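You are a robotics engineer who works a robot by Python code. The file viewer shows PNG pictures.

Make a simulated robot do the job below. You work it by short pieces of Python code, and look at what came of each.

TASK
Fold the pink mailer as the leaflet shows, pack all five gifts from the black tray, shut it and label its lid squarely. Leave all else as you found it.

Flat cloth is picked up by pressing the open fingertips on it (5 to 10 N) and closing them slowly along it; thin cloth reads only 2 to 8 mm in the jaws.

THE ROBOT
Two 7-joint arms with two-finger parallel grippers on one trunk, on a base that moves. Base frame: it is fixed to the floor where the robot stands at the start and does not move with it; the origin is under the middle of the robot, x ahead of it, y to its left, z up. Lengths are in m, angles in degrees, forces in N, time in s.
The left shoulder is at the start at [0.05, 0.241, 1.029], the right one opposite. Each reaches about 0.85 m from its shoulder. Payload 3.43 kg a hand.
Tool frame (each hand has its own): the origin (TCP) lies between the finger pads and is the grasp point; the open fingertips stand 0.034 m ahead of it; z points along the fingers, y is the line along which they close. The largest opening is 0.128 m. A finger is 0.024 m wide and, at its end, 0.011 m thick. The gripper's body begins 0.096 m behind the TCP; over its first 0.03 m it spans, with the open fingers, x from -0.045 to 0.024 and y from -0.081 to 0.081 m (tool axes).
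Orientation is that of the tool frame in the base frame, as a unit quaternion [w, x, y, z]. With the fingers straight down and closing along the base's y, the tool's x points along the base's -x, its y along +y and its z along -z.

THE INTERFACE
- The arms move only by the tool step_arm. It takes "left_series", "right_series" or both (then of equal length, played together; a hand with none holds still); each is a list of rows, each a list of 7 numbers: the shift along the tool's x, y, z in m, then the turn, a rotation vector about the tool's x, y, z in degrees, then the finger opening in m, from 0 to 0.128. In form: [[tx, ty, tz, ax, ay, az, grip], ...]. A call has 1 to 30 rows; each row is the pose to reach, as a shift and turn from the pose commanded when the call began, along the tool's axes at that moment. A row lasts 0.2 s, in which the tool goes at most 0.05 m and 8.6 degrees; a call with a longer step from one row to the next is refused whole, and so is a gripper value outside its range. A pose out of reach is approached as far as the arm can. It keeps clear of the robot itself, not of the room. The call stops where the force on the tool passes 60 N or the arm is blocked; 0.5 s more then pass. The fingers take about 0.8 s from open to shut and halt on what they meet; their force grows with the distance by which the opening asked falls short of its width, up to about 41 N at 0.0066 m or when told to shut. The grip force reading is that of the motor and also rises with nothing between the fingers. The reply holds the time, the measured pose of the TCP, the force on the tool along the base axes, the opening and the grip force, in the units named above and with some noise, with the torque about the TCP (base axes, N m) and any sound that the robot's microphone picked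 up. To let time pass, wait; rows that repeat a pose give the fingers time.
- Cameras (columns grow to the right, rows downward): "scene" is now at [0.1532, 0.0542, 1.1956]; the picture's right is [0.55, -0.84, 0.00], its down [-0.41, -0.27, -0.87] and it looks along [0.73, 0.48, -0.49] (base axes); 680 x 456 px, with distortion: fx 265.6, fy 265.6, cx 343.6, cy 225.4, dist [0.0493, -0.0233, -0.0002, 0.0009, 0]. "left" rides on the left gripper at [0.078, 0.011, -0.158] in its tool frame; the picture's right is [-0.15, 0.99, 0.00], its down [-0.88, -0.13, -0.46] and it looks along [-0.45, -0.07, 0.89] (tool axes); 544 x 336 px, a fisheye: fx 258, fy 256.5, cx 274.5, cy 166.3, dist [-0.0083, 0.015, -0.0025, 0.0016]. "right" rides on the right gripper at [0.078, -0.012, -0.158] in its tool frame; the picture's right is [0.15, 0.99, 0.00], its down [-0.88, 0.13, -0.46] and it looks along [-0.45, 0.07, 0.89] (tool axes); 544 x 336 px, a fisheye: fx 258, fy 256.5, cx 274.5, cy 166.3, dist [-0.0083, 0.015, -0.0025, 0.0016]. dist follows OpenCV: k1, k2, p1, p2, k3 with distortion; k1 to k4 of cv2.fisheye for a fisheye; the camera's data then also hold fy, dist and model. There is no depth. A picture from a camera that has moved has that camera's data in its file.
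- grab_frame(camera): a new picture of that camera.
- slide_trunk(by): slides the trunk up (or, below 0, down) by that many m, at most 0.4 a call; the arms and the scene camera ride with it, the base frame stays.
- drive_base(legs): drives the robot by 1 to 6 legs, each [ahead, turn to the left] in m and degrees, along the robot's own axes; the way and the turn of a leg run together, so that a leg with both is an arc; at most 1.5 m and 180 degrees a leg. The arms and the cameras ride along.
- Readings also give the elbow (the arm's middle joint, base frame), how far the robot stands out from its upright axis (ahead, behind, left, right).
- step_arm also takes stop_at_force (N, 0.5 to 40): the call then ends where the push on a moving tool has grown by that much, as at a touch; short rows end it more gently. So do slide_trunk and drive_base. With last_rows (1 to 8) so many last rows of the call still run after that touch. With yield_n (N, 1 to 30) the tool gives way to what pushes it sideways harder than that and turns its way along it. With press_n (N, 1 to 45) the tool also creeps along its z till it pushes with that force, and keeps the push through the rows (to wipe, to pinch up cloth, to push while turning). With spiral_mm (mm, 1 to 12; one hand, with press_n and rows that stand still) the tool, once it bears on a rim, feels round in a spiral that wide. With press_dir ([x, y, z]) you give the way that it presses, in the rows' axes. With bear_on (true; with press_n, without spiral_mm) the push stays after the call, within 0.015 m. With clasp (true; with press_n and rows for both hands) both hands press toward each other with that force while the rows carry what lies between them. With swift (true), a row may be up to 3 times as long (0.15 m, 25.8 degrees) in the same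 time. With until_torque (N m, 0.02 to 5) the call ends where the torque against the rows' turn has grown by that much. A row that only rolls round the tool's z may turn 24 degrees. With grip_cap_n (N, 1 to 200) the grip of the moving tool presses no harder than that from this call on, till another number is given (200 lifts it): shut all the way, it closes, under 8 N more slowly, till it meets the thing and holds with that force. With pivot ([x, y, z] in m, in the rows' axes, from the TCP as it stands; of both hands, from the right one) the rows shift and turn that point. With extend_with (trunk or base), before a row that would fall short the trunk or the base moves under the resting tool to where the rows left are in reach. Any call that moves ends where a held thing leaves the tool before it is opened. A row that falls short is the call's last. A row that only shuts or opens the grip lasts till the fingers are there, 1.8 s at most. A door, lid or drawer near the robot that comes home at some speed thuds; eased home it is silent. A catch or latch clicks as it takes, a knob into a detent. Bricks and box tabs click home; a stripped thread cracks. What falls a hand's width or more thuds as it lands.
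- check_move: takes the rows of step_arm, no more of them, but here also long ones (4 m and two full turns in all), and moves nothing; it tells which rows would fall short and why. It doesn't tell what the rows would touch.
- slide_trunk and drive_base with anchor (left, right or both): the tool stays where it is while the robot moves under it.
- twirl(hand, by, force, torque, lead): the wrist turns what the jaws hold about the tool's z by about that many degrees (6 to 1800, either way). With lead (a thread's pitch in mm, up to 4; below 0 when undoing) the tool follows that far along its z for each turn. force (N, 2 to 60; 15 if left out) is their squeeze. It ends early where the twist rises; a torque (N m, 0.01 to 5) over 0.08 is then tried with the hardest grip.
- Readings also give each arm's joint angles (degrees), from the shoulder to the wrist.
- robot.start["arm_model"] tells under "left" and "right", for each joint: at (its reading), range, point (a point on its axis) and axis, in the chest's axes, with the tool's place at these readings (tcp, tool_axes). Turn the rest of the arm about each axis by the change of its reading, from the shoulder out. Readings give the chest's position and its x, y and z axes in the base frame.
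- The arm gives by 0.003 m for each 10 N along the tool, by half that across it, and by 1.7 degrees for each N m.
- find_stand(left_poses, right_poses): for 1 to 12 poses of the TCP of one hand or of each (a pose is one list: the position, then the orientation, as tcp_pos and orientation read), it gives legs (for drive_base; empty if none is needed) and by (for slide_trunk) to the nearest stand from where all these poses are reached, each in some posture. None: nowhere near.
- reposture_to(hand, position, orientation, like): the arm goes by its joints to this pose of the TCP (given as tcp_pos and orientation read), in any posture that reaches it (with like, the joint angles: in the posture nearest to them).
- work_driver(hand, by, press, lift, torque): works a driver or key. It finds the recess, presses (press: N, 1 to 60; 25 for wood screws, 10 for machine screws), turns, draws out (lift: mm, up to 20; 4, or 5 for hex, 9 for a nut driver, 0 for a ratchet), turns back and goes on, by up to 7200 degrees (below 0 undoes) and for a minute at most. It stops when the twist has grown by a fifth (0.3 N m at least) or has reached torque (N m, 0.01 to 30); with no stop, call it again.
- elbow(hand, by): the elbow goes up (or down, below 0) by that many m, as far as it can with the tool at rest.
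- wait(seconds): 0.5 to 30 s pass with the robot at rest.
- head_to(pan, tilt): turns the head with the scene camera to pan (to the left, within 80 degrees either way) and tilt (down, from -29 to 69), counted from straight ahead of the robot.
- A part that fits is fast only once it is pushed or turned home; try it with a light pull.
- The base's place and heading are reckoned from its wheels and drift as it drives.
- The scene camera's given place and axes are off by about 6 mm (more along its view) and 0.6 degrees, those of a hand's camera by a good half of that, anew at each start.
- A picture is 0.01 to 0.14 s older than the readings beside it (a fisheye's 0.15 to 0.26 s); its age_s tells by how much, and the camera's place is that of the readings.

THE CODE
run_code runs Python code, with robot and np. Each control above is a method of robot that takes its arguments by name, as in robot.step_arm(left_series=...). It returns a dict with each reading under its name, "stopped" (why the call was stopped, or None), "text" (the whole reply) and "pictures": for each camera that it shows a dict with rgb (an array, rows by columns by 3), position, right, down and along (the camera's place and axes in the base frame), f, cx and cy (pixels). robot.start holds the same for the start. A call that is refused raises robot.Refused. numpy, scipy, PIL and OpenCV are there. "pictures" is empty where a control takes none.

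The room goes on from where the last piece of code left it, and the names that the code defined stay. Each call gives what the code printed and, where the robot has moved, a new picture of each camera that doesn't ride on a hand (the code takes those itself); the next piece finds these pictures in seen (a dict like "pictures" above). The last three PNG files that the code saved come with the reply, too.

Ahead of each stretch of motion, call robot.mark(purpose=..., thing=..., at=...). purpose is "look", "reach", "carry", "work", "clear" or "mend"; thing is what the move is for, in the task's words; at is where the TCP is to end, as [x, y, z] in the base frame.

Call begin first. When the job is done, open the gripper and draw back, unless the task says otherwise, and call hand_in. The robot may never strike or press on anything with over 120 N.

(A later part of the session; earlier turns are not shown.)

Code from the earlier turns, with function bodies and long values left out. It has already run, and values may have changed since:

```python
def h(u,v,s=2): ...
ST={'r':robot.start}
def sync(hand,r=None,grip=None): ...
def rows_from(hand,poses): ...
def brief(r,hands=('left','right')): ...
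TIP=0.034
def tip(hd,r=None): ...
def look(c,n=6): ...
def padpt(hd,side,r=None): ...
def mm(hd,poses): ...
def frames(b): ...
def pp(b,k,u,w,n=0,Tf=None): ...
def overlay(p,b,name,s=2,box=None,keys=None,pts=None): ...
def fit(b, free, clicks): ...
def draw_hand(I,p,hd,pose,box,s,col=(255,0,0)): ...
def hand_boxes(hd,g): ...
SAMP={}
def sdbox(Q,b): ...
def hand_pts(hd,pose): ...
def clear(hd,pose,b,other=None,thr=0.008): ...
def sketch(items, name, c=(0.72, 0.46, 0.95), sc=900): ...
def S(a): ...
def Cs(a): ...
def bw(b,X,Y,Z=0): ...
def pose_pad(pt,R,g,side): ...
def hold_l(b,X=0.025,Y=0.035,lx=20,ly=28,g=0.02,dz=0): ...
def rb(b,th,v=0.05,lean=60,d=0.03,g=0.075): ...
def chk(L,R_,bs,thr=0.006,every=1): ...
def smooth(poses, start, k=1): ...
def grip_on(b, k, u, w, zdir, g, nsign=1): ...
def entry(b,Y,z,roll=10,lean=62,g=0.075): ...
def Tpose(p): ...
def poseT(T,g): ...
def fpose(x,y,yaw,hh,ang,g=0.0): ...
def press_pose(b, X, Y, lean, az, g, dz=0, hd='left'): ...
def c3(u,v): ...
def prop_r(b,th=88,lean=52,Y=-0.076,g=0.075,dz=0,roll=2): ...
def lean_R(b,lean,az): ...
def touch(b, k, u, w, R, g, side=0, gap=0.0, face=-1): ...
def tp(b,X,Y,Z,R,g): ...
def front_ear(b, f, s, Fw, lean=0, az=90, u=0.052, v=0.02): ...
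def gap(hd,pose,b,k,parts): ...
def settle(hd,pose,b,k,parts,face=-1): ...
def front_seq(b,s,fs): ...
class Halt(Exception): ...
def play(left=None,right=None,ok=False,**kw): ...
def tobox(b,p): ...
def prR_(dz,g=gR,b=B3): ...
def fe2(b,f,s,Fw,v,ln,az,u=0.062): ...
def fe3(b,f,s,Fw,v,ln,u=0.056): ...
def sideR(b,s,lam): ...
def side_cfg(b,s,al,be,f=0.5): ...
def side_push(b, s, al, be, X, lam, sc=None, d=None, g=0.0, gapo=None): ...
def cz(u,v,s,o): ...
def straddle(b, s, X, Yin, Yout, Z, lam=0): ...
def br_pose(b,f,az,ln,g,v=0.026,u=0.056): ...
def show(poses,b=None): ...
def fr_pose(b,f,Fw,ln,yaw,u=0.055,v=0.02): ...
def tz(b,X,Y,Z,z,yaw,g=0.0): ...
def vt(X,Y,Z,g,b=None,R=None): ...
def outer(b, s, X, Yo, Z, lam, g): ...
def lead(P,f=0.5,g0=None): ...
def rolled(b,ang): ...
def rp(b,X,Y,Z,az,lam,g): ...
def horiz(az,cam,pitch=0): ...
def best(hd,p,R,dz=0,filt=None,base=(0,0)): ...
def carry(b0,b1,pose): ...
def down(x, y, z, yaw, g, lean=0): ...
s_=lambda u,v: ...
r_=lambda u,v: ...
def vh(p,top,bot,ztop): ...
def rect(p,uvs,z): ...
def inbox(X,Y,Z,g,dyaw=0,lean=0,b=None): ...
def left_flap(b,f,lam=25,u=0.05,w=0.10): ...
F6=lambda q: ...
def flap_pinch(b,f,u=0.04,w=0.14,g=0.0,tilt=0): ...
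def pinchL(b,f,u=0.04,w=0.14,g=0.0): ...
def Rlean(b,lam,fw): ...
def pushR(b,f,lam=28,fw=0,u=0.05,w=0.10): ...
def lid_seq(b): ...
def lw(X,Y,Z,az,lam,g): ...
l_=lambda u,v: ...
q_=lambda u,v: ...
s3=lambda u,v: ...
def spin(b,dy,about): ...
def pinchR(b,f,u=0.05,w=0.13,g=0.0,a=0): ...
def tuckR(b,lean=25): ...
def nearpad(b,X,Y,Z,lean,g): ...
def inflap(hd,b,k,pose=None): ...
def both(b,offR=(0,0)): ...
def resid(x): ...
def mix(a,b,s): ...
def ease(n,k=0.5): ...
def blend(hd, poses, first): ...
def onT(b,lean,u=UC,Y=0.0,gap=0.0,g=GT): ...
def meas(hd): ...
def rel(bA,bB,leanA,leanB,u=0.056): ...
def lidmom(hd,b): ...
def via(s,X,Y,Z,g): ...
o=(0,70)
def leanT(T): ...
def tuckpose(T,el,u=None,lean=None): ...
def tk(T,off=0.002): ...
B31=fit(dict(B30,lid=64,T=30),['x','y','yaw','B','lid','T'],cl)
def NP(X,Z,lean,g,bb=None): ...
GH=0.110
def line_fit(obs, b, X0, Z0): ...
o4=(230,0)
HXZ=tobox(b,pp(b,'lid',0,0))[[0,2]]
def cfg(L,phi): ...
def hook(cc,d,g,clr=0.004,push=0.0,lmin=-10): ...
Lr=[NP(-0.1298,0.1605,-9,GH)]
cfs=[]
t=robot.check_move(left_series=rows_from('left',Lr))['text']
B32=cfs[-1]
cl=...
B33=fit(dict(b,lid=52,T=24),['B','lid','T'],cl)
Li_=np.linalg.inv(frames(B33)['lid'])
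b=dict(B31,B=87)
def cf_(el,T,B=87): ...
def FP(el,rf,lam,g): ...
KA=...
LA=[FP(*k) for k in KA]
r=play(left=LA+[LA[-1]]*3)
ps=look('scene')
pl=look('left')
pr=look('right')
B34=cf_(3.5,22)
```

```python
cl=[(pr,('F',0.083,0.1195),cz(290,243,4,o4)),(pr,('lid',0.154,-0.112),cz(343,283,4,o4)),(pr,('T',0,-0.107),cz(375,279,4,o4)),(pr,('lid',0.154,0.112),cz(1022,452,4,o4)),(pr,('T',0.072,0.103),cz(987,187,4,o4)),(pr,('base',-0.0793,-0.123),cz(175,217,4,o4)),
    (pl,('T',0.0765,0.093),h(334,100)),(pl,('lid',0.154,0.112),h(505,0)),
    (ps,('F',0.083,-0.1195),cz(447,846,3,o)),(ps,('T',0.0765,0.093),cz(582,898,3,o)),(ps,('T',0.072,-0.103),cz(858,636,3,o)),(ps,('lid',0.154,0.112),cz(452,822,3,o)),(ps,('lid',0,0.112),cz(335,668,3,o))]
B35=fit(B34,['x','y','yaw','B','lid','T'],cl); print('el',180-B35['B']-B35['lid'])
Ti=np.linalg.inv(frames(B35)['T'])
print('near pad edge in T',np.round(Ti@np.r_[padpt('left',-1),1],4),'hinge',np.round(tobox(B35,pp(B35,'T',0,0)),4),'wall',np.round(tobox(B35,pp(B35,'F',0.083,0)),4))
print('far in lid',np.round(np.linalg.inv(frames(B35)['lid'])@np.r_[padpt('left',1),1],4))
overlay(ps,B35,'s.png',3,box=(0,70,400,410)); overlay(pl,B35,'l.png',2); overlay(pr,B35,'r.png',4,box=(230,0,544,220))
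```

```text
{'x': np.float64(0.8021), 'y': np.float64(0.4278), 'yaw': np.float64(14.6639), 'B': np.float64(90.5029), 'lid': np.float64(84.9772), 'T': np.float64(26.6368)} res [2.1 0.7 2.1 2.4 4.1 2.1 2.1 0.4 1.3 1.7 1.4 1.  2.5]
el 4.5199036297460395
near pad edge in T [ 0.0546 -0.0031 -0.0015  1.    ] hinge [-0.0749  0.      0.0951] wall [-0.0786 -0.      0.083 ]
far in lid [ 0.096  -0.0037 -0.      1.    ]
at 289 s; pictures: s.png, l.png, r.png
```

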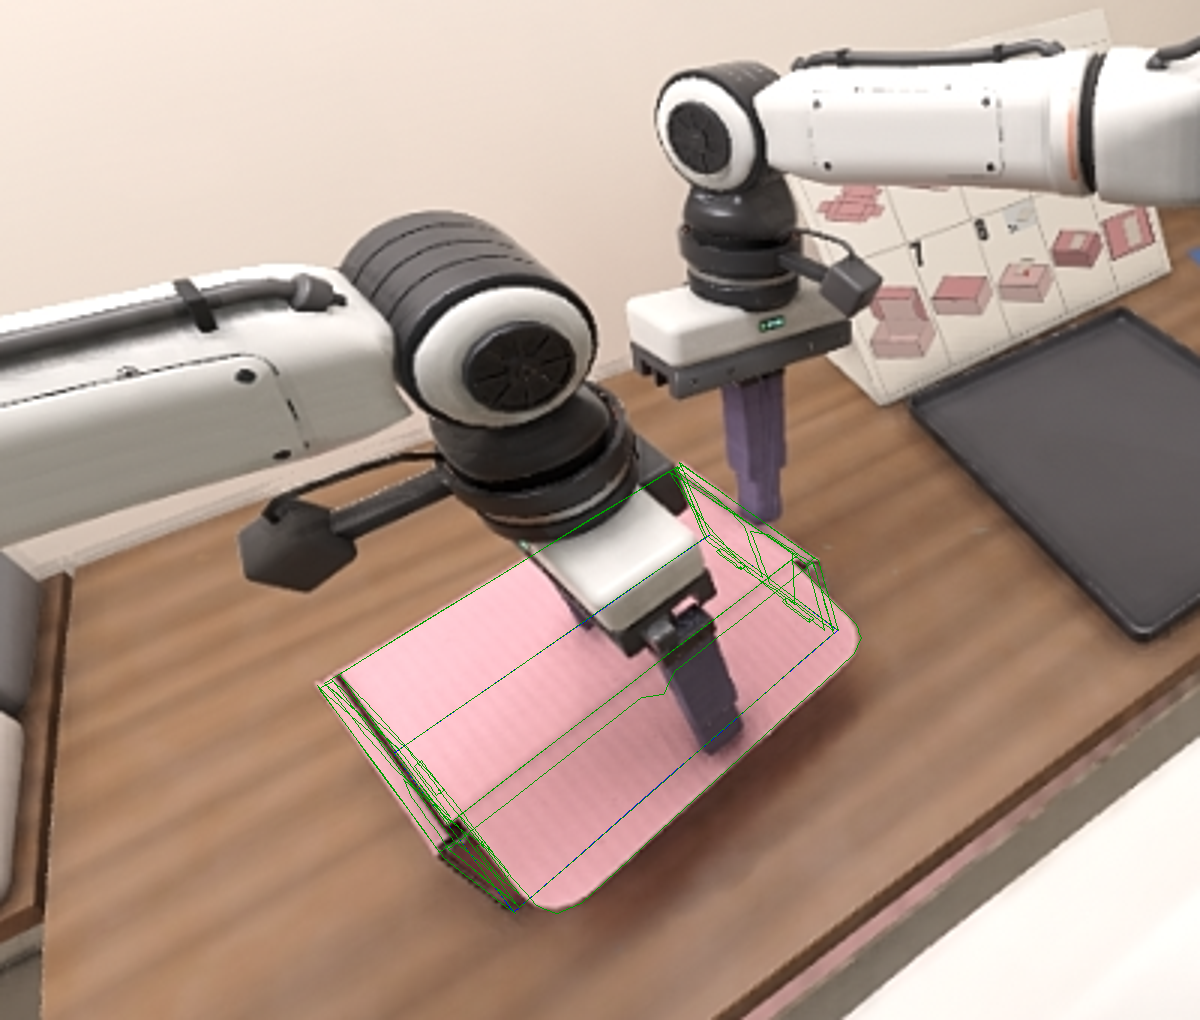

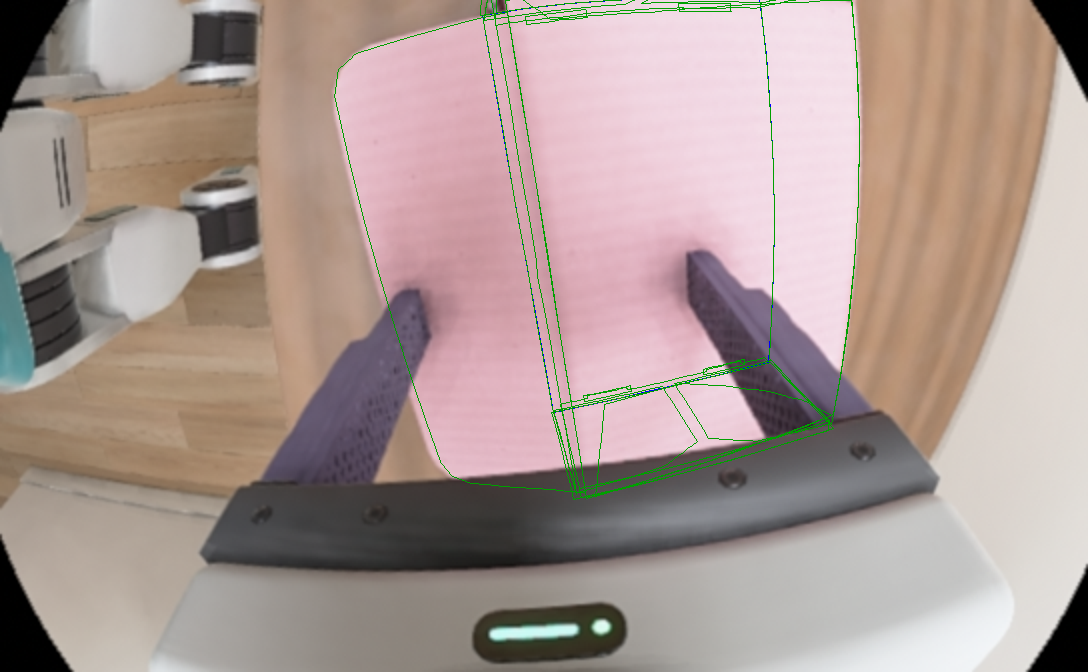

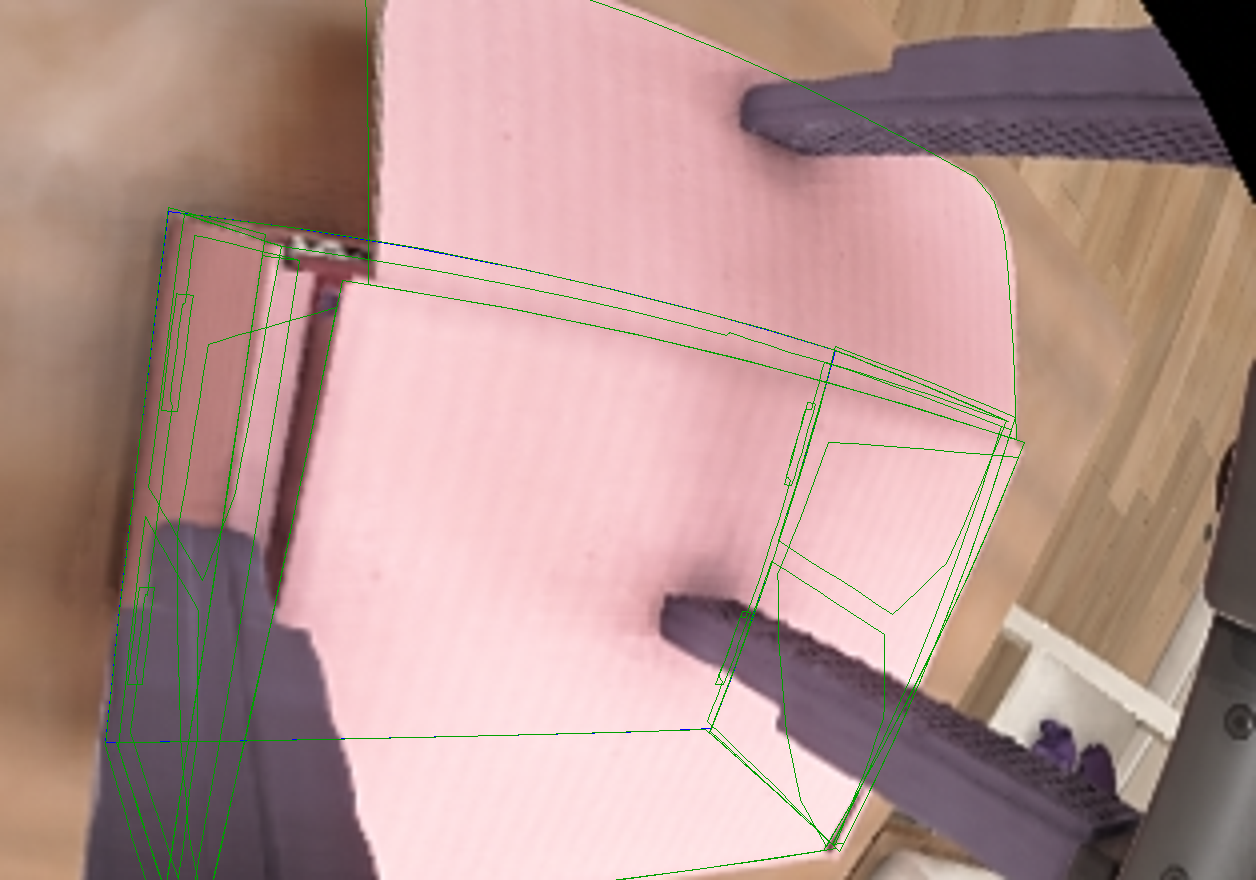

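```python
sync('left',ST['r'],grip=GH); b=dict(B35); YT=-0.003; U=0.055
def face(el,T,B=86,u=None,push=0.002,clr=0.006,g=GH,lmin=8,lam=None):
    cc=cf_(el,T,B); P_=tobox(b,pp(cc,'T',u or U,0,-0.0015))[[0,2]]; th=T-el
    P_=P_+push*np.array([S(th),-Cs(th)]); Tl=frames(cc)['lid']
    if lam is None:
      for lam in np.arange(lmin,45,0.25):
        far=P_+g*np.array([Cs(lam),S(lam)])
        if -(Tl[:3,2]@(bw(b,far[0],0,far[1])-Tl[:3,3]))-0.0015>=clr: break
    return NP(P_[0],P_[1],lam,g),cc,lam,P_
seq=[face(4.3,33,88,push=0.001,clr=0.004),face(4,42,86.5),face(5.5,51),face(8,61),face(11.5,70)]
for q,cc,lam,P_ in seq: print(lam,np.round(P_*1000,1),'T-wall',round(np.min(np.linalg.norm((SAMP['T']@frames(cc)['T'].T)[:,:3]-pp(cc,'F',0.083,0.03,-0.0015),axis=1))*1000,1),{k:v for k,v in clear('left',q,cc,meas('right'),0.008).items()})
LB=[s_[0] for s_ in seq]
t=robot.check_move(left_series=rows_from('left',LB))['text']; print(t); assert 'every row' in t
robot.mark(purpose='work',thing='tuck flap of the pink mailer',at=[float(v) for v in LB[-1][0]])
r=play(left=LB+[LB[-1]]*3); brief(r,('right',)); print(lidmom('left',b))
ps=look('scene'); pl=look('left'); pr=look('right')
B36=seq[-1][1]
print('near',np.round(tobox(b,padpt('left',-1)),4),'far',np.round(tobox(b,padpt('left',1)),4))
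overlay(ps,B36,'s.png',3,box=(0,70,400,410)); overlay(pl,B36,'l.png',2); overlay(pr,B36,'r.png',4,box=(230,0,544,220))
```

```text
14.5 [-119.9   68.5] T-wall 6.1 {'f+1/lid': 4.4, 'f-1/T': -0.8}
20.0 [-112.3   59.3] T-wall 2.1 {'f+1/lid': 6.3, 'f-1/T': -1.7}
22.0 [-106.4   58. ] T-wall 2.3 {'f+1/lid': 6.4, 'f-1/T': -1.6}
22.75 [-100.1   60. ] T-wall 2.9 {'f+1/lid': 6.6, 'f-1/T': -1.4}
21.25 [-94.1  66.3] T-wall 4.1 {'f+1/lid': 6.2, 'f-1/T': -1.3}
every row is in reach
  left pos [0.7458 0.411  0.9691] F [-5.0, -1.2, 1.3] T [-0.1, 0.32, -0.01] w 0.1104 ff 1.6 err [-3.6  0.1 -0.4] 0.7
  > left_mean force: [-5.16, -1.47, 1.59]
  > right_mean force: [-1.08, -3.11, 25.28]
  > right_still pressing with: 26
  > left joints allow a turn about the tool's z of: [180.0, -160.0]
  > stops so far: 1, the hardest at 63 N
  right pos [0.8253 0.2988 0.9647] F [-0.9, -3.4, 25.9] T [0.15, 0.35, 0.04] w 0.0 ff 18.4 err [-0.4  1.9 -1. ] 0.3
  > left_mean force: [-5.16, -1.47, 1.59]
  > right_mean force: [-1.08, -3.11, 25.28]
  > right_still pressing with: 26
  > left joints allow a turn about the tool's z of: [180.0, -160.0]
  > stops so far: 1, the hardest at 63 N
(0.368, array([-5.36, -0.12,  1.59]))
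near [-0.0984 -0.0019  0.0664] far [ 0.0049 -0.0019  0.1051]
at 291 s; pictures: scene, s.png, l.png, r.png
```

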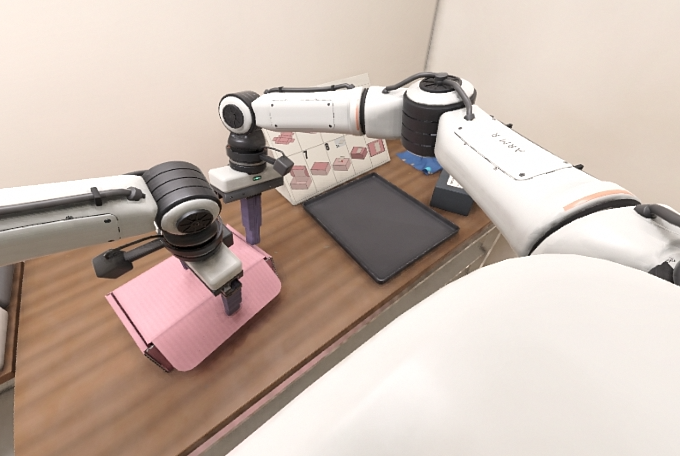

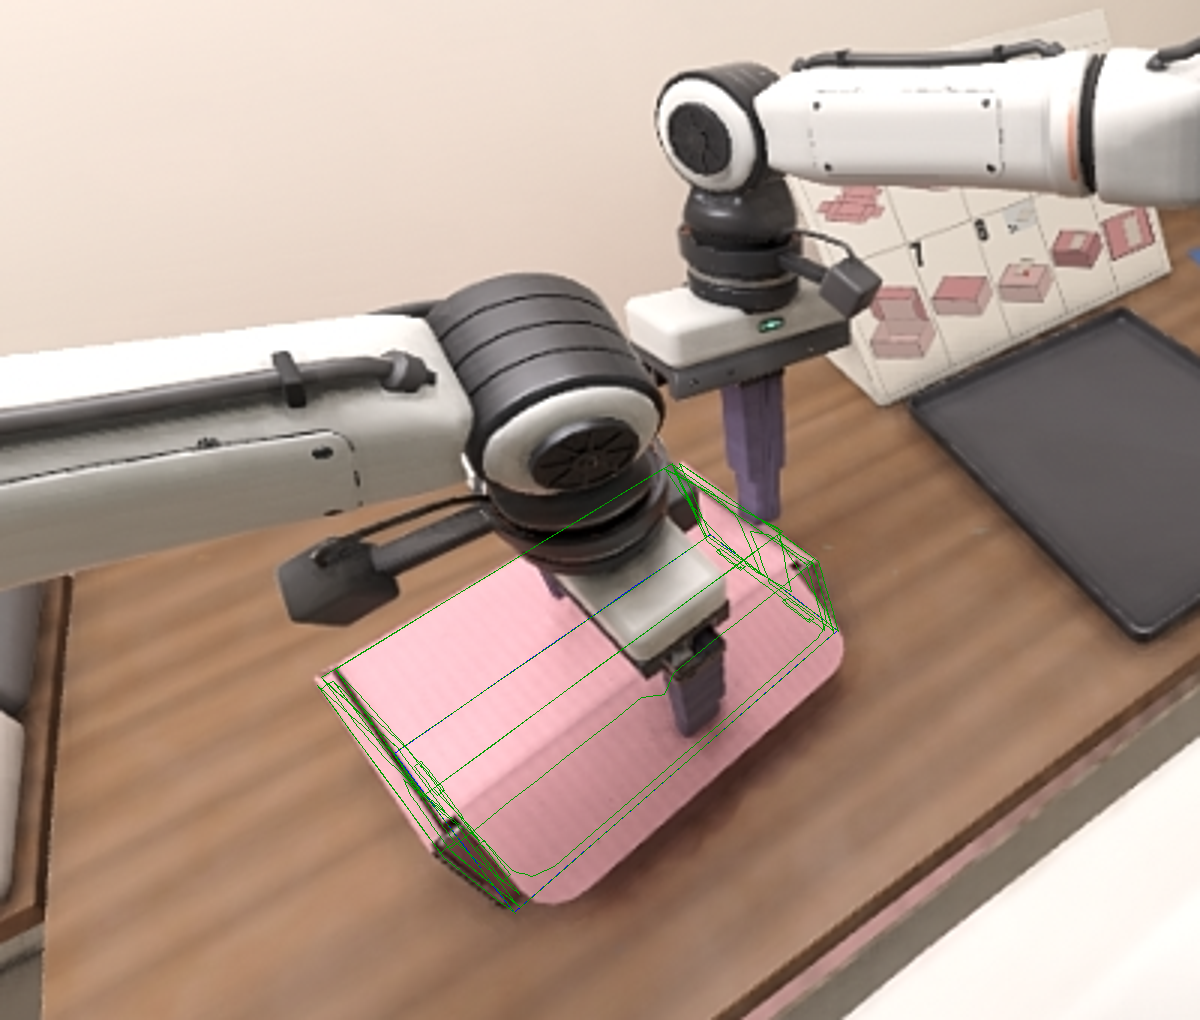

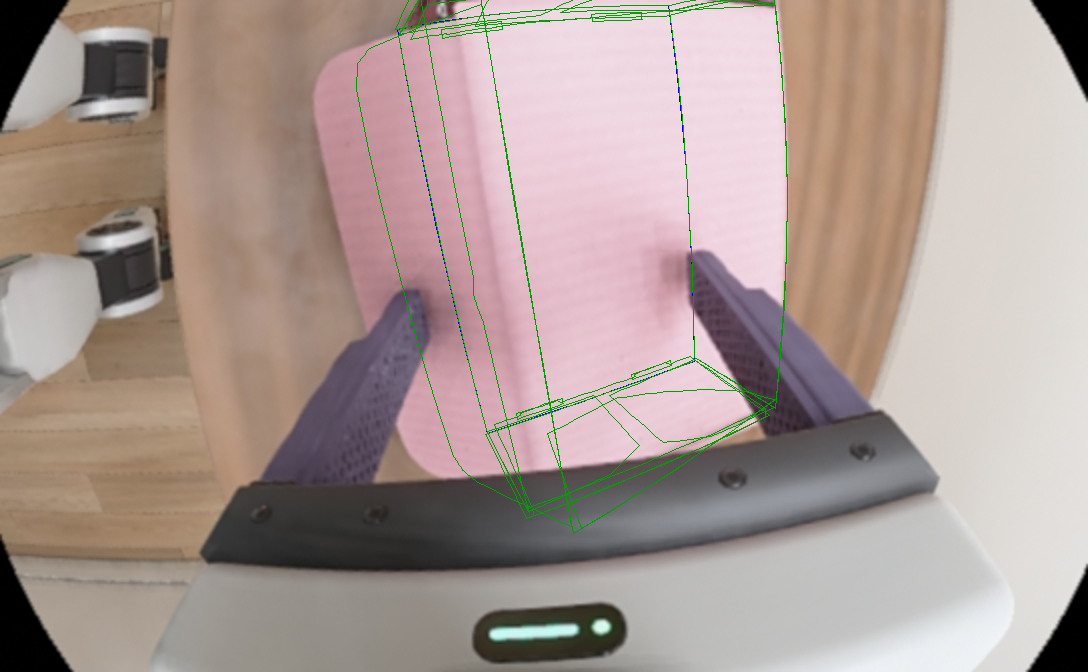

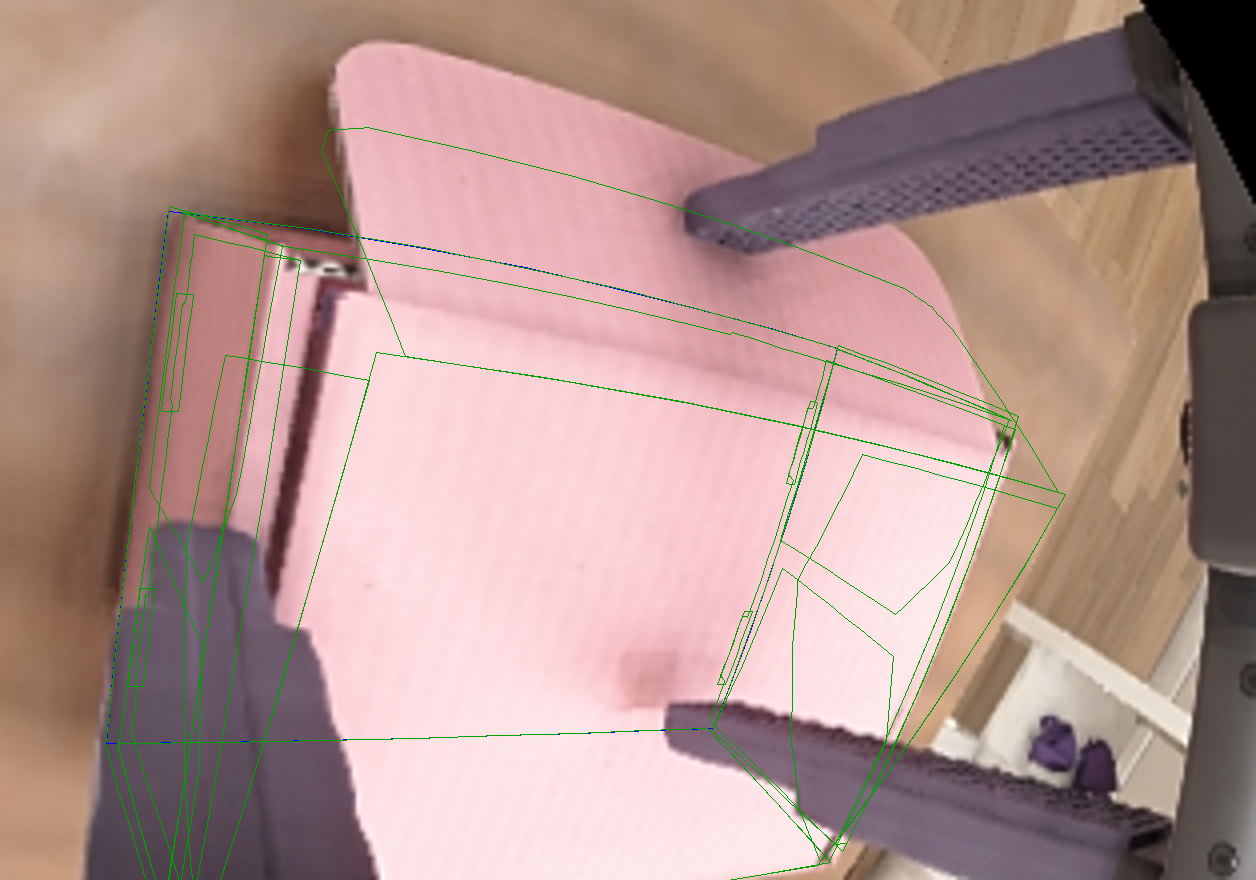

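```python
cl=[(pr,('F',0.083,0.1195),cz(287,263,4,o4)),(pr,('lid',0.154,-0.112),cz(336,294,4,o4)),(pr,('T',0,-0.107),cz(366,291,4,o4)),(pr,('lid',0.154,0.112),cz(1015,452,4,o4)),(pr,('T',0.0765,-0.093),cz(400,42,4,o4)),(pr,('T',0.0765,0.093),cz(895,228,4,o4)),(pr,('base',-0.0793,-0.123),cz(175,217,4,o4)),
    (pl,('T',0.0765,0.093),h(314,100)),(pl,('lid',0.154,0.112),h(453,3)),
    (ps,('T',0.0765,0.093),cz(572,900,3,o)),(ps,('T',0.072,-0.103),cz(843,650,3,o)),(ps,('lid',0.154,0.112),cz(450,822,3,o)),(ps,('lid',0,0.112),cz(332,666,3,o))]
B37=fit(cf_(3,48,89),['B','lid','T','F'],cl); print('el',180-B37['B']-B37['lid'])
Ti=np.linalg.inv(frames(B37)['T'])
print('near pad edge in T',np.round(Ti@np.r_[padpt('left',-1),1],4),'hinge',np.round(tobox(B37,pp(B37,'T',0,0)),4),'wall',np.round(tobox(B37,pp(B37,'F',0.083,0)),4))
th=B37['T']-(180-B37['B']-B37['lid']); F=lidmom('left',b)[1]; print('N',-F[0]*S(th)+F[2]*Cs(th),'f',-F[0]*Cs(th)-F[2]*S(th))
overlay(ps,B37,'s.png',6,box=(90,200,300,390)); overlay(pr,B37,'r.png',4,box=(230,0,544,220)); overlay(ps,None,'s0.png',6,box=(90,200,300,390))
```

```text
{'B': np.float64(88.0262), 'lid': np.float64(88.1881), 'T': np.float64(49.4119), 'F': np.float64(92.492)} res [1.3 1.  2.8 1.  9.5 0.8 2.2 1.2 2.7 3.2 2.  0.7 2.5]
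el 3.785678639871037
near pad edge in T [ 0.0379 -0.0019 -0.0005  1.    ] hinge [-0.0715 -0.      0.0931] wall [-0.0757 -0.      0.0829]
N 4.943232299723292 f 2.6119254259975313
at 291 s; pictures: s.png, r.png, s0.png
```

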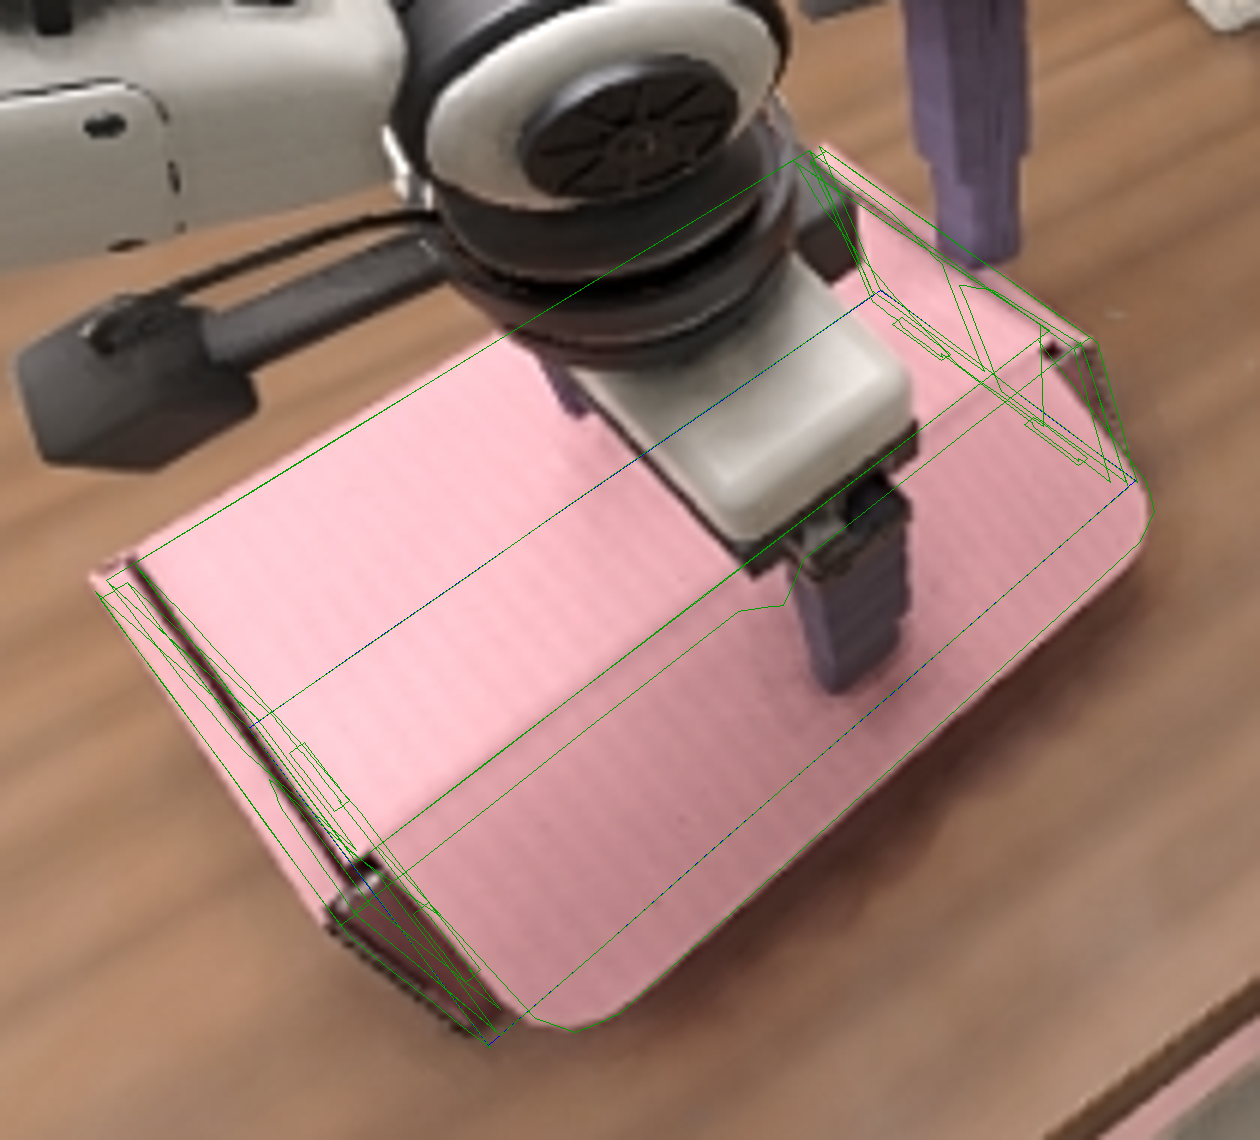

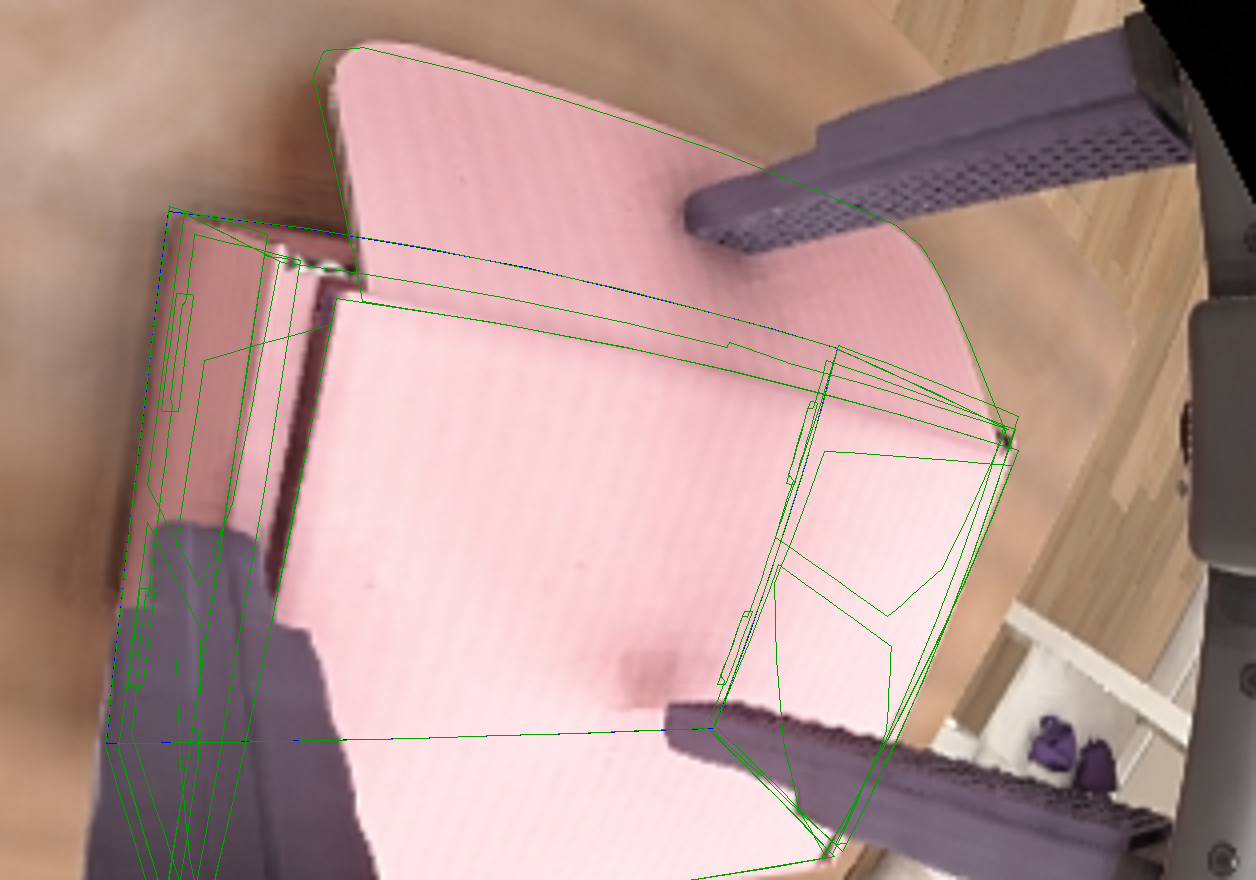

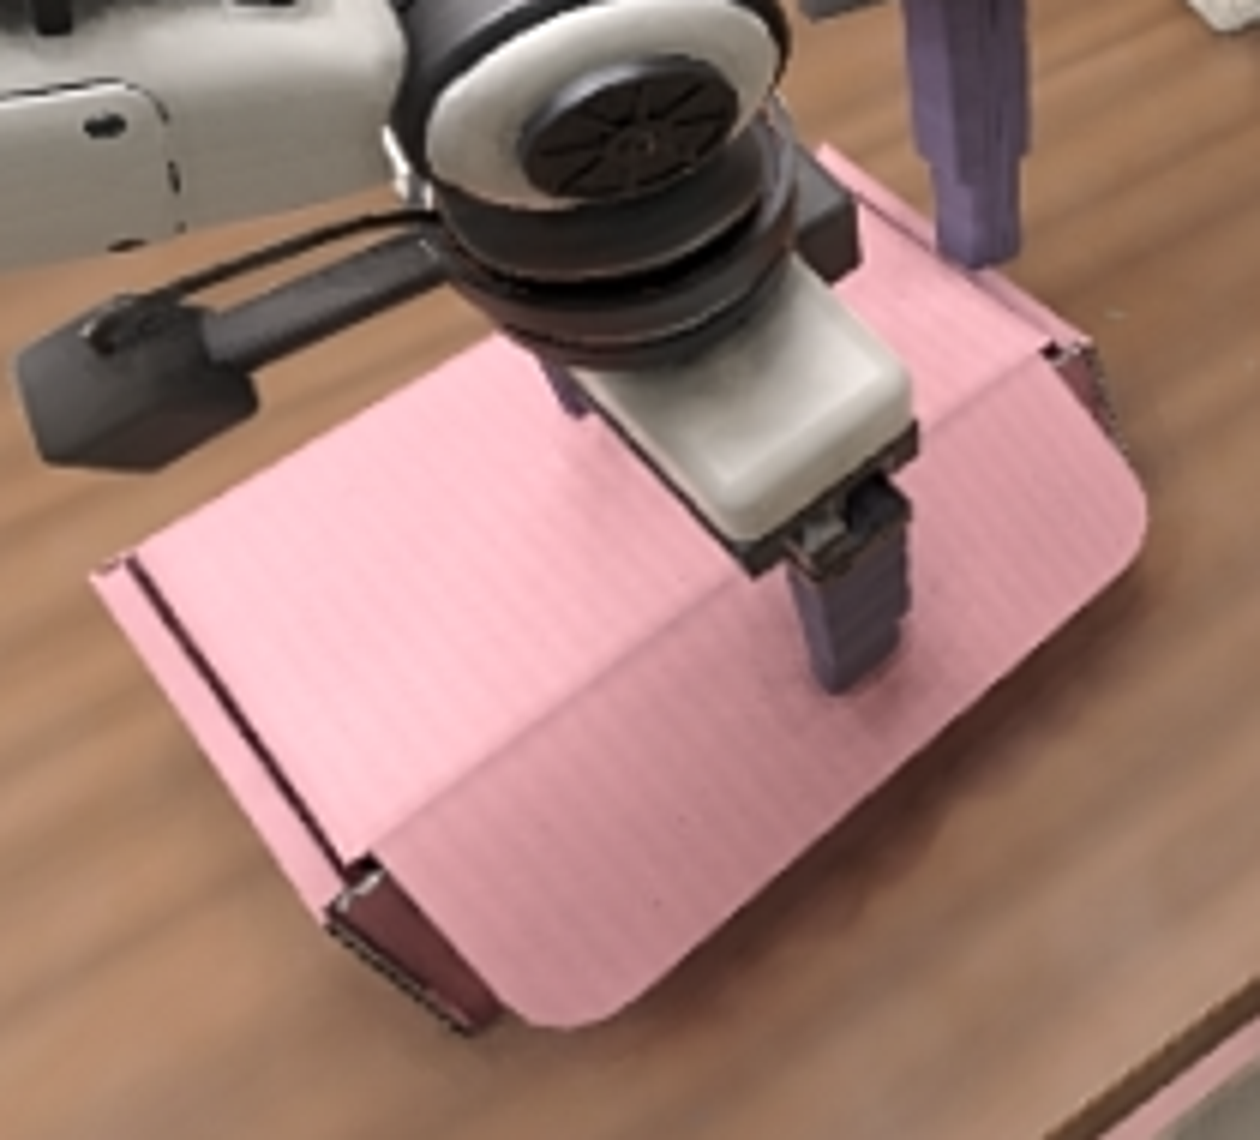

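```python
sync('left',ST['r'],grip=GH)
LB=[NP(-0.1085,0.054,27,GH),NP(-0.1155,0.042,33,GH),NP(-0.107,0.036,35,GH),NP(-0.097,0.034,36,GH),NP(-0.089,0.036,36,GH),NP(-0.0865,0.043,35,GH)]
t=robot.check_move(left_series=rows_from('left',LB))['text']; print(t,mm('left',LB)); assert 'every row' in t
print([clear('left',q,None,meas('right'),0.015) for q in LB])
robot.mark(purpose='work',thing='tuck flap of the pink mailer',at=[float(v) for v in LB[-1][0]])
r=play(left=LB+[LB[-1]]*3); brief(r,('right',)); print(lidmom('left',b))
ps=look('scene'); pl=look('left'); pr=look('right')
B38=dict(cf_(6,78,88),F=92.5)
print('near',np.round(tobox(b,padpt('left',-1)),4),'far',np.round(tobox(b,padpt('left',1)),4))
overlay(ps,B38,'s.png',6,box=(90,200,300,390),keys=('T','lid')); overlay(pl,B38,'l.png',2,keys=('T','lid')); overlay(pr,B38,'r.png',4,box=(230,0,544,220),keys=('T','lid','F'))
```

```text
every row is in reach [25, 22, 22, 22, 23, 24]
[{}, {}, {}, {}, {}, {}]
  left pos [0.7403 0.4092 0.9516] F [-13.5, 2.6, 2.0] T [0.09, 0.84, -0.24] w 0.1111 ff 5.1 err [-3.6 -0.2 -2.3] 1.5
  > left_mean force: [-14.26, 1.61, 1.56]
  > right_mean force: [4.8, -5.64, 26.82]
  > right_still pressing with: 26
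  > left joints allow a turn about the tool's z of: [200.0, -210.0]
  > stops so far: 1, the hardest at 63 N
  right pos [0.8293 0.2945 0.9656] F [4.9, -6.1, 26.5] T [0.1, 0.15, -0.33] w 0.0 ff 18.4 err [ 3.6 -2.4 -0.1] 1.5
  > left_mean force: [-14.26, 1.61, 1.56]
  > right_mean force: [4.8, -5.64, 26.82]
  > right_still pressing with: 26
  > left joints allow a turn about the tool's z of: [200.0, -210.0]
  > stops so far: 1, the hardest at 63 N
(0.784, array([-13.39,   5.17,   1.56]))
near [-0.0915 -0.0013  0.0409] far [ 0.0006 -0.0033  0.1029]
at 293 s; pictures: scene, s.png, l.png, r.png
```

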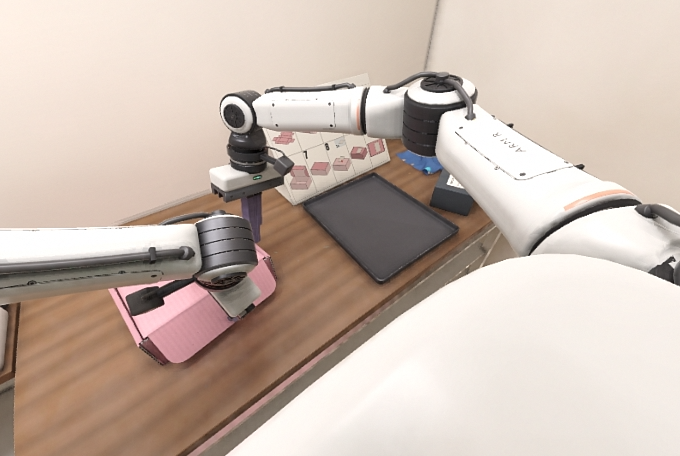

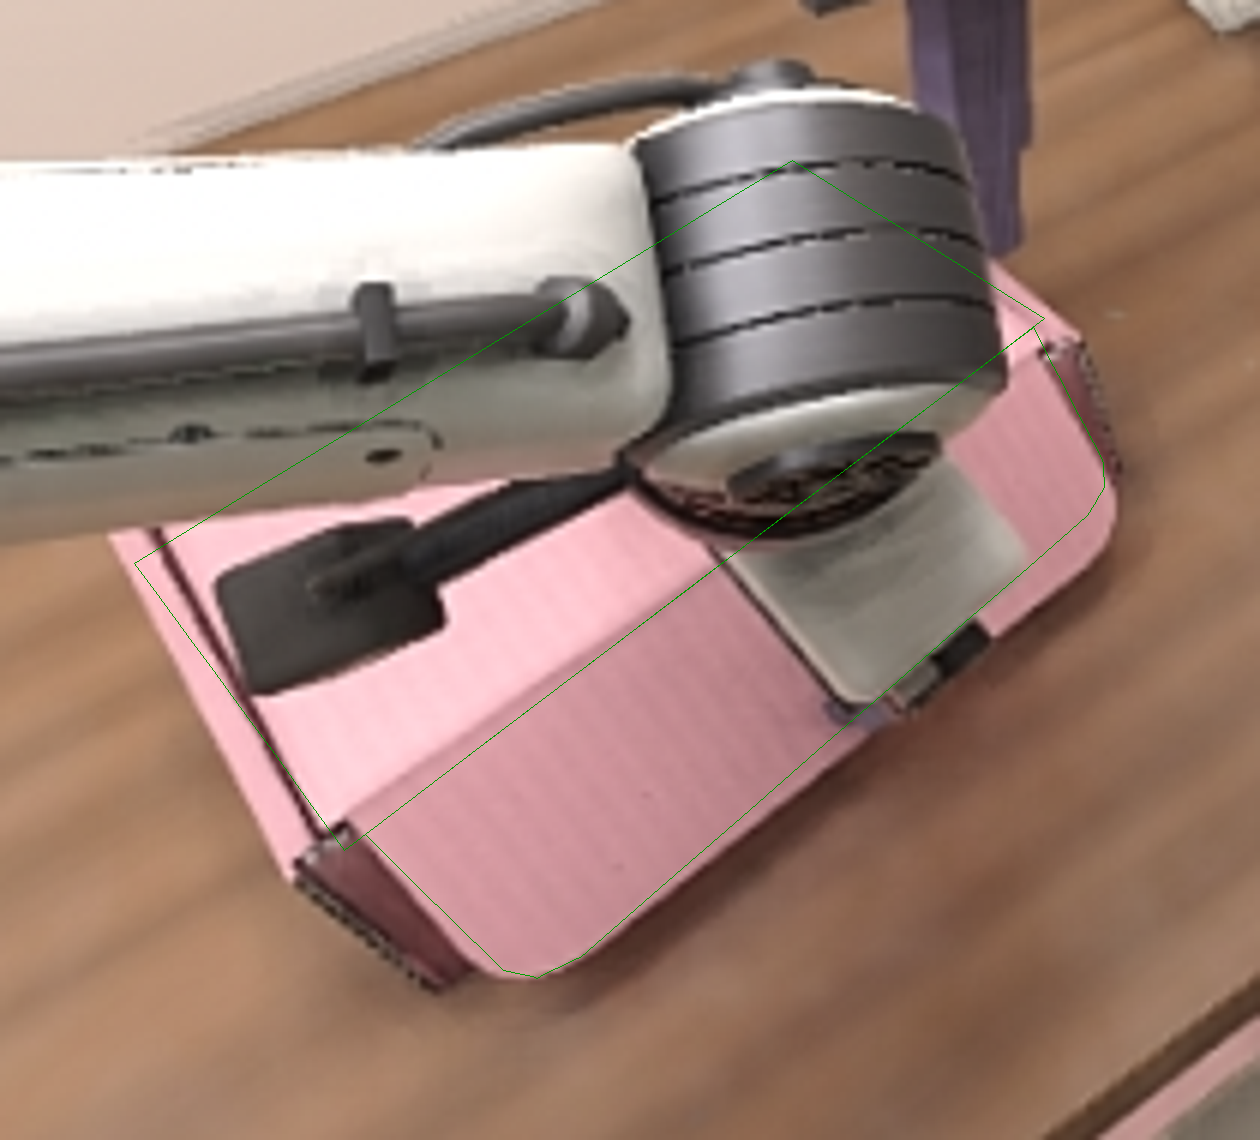

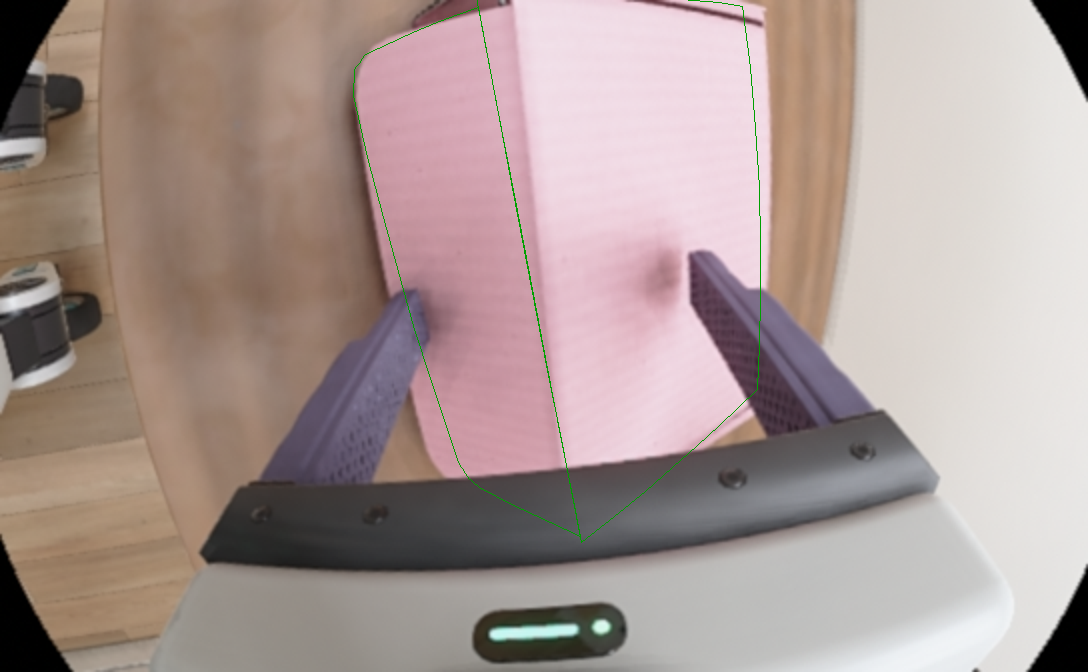

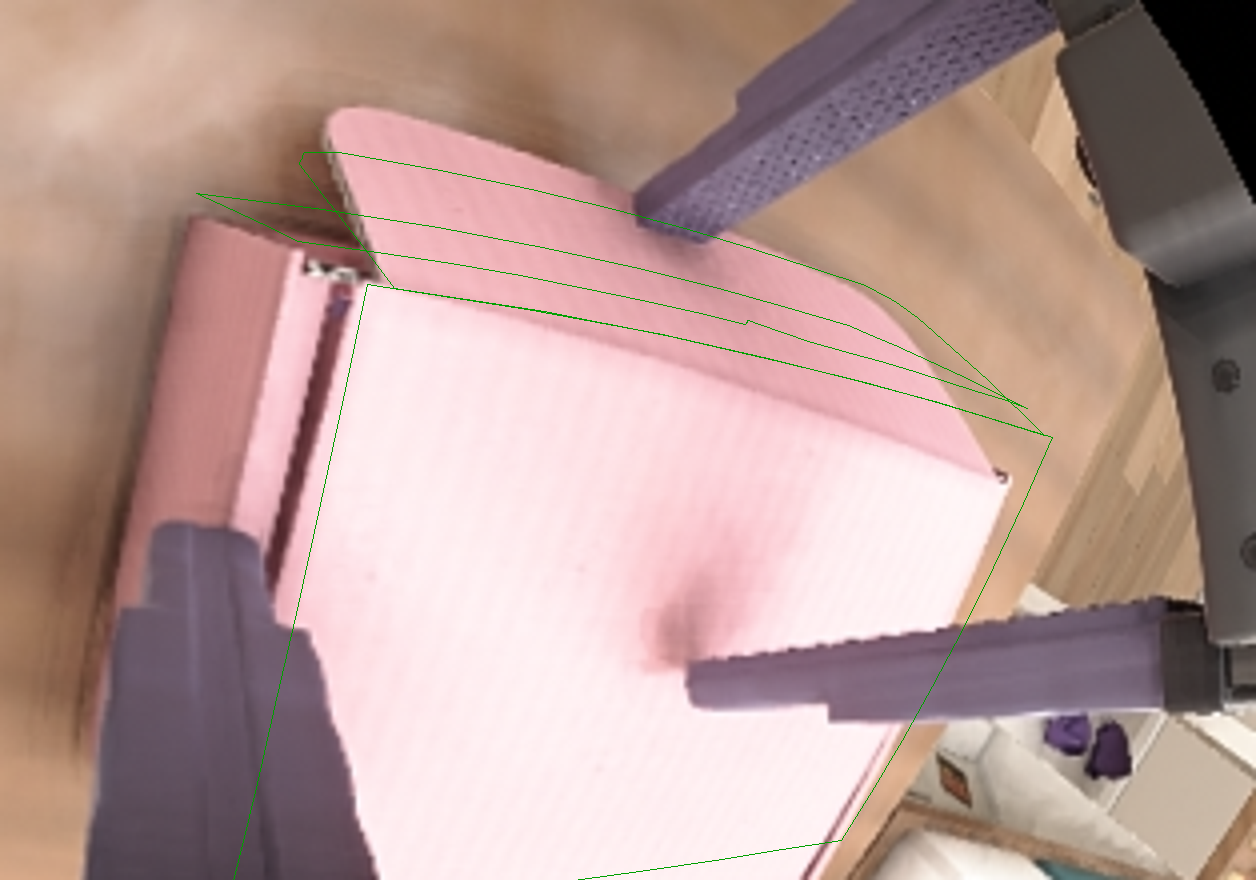

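```python
o5=(90,200)
cl=[(pr,('F',0.083,0.1195),cz(305,266,4,o4)),(pr,('lid',0.154,-0.112),cz(349,289,4,o4)),(pr,('T',0,-0.107),cz(379,285,4,o4)),(pr,('lid',0.154,0.112),cz(1006,484,4,o4)),(pr,('T',0.0765,-0.093),cz(375,109,4,o4)),(pr,('T',0.0765,0.093),cz(860,288,4,o4)),(pr,('base',-0.0793,-0.123),cz(192,217,4,o4)),
    (pl,('T',0.0765,0.093),h(355,88)),(pl,('lid',0.154,0.112),h(514,1)),(pl,('lid',0,0.112),h(763,25)),
    (ps,('T',0.0765,0.093),cz(575,965,6,o5)),(ps,('T',0.072,-0.103),cz(1116,520,6,o5)),(ps,('lid',0.154,0.112),cz(325,832,6,o5)),(ps,('base',-0.0793,0.123),cz(438,990,6,o5)),(ps,('base',-0.0793,-0.123),cz(1122,470,6,o5))]
B38=fit(dict(cf_(1,60,89),F=92.5,yaw=11),['x','y','yaw','B','lid','T','F'],cl); print('el',180-B38['B']-B38['lid'])
Ti=np.linalg.inv(frames(B38)['T'])
print('near pad edge in T',np.round(Ti@np.r_[padpt('left',-1),1],4),'box',np.round(tobox(B38,padpt('left',-1)),4),'hinge',np.round(tobox(B38,pp(B38,'T',0,0)),4),'wall',np.round(tobox(B38,pp(B38,'F',0.083,0)),4))
th=B38['T']-(180-B38['B']-B38['lid']); F=lidmom('left',B38)[1]; print(F,'N',-F[0]*S(th)+F[2]*Cs(th),'f',-F[0]*Cs(th)-F[2]*S(th)); print('right tip',np.round(tobox(B38,tip('right')),4))
overlay(ps,B38,'s.png',6,box=(90,200,300,390)); overlay(pr,B38,'r.png',4,box=(230,0,544,220)); overlay(pl,B38,'l.png',2)
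```

```text
{'x': np.float64(0.8182), 'y': np.float64(0.4274), 'yaw': np.float64(10.3513), 'B': np.float64(91.2253), 'lid': np.float64(86.8726), 'T': np.float64(61.3075), 'F': np.float64(90.8427)} res [0.  0.8 1.9 0.3 4.4 1.1 1.2 0.7 3.6 2.  1.2 0.6 0.9 0.8 1. ]
el 1.9021476787457487
near pad edge in T [ 0.0562 -0.005  -0.0023  1.    ] box [-0.107  -0.005   0.0409] hinge [-0.0764  0.      0.0881] wall [-0.0781 -0.      0.083 ]
[-13.74   4.15   1.56] N 12.621228919815058 f 5.6502903070217565
right tip [-0.0128 -0.1256  0.0809]
at 293 s; pictures: s.png, r.png, l.png
```

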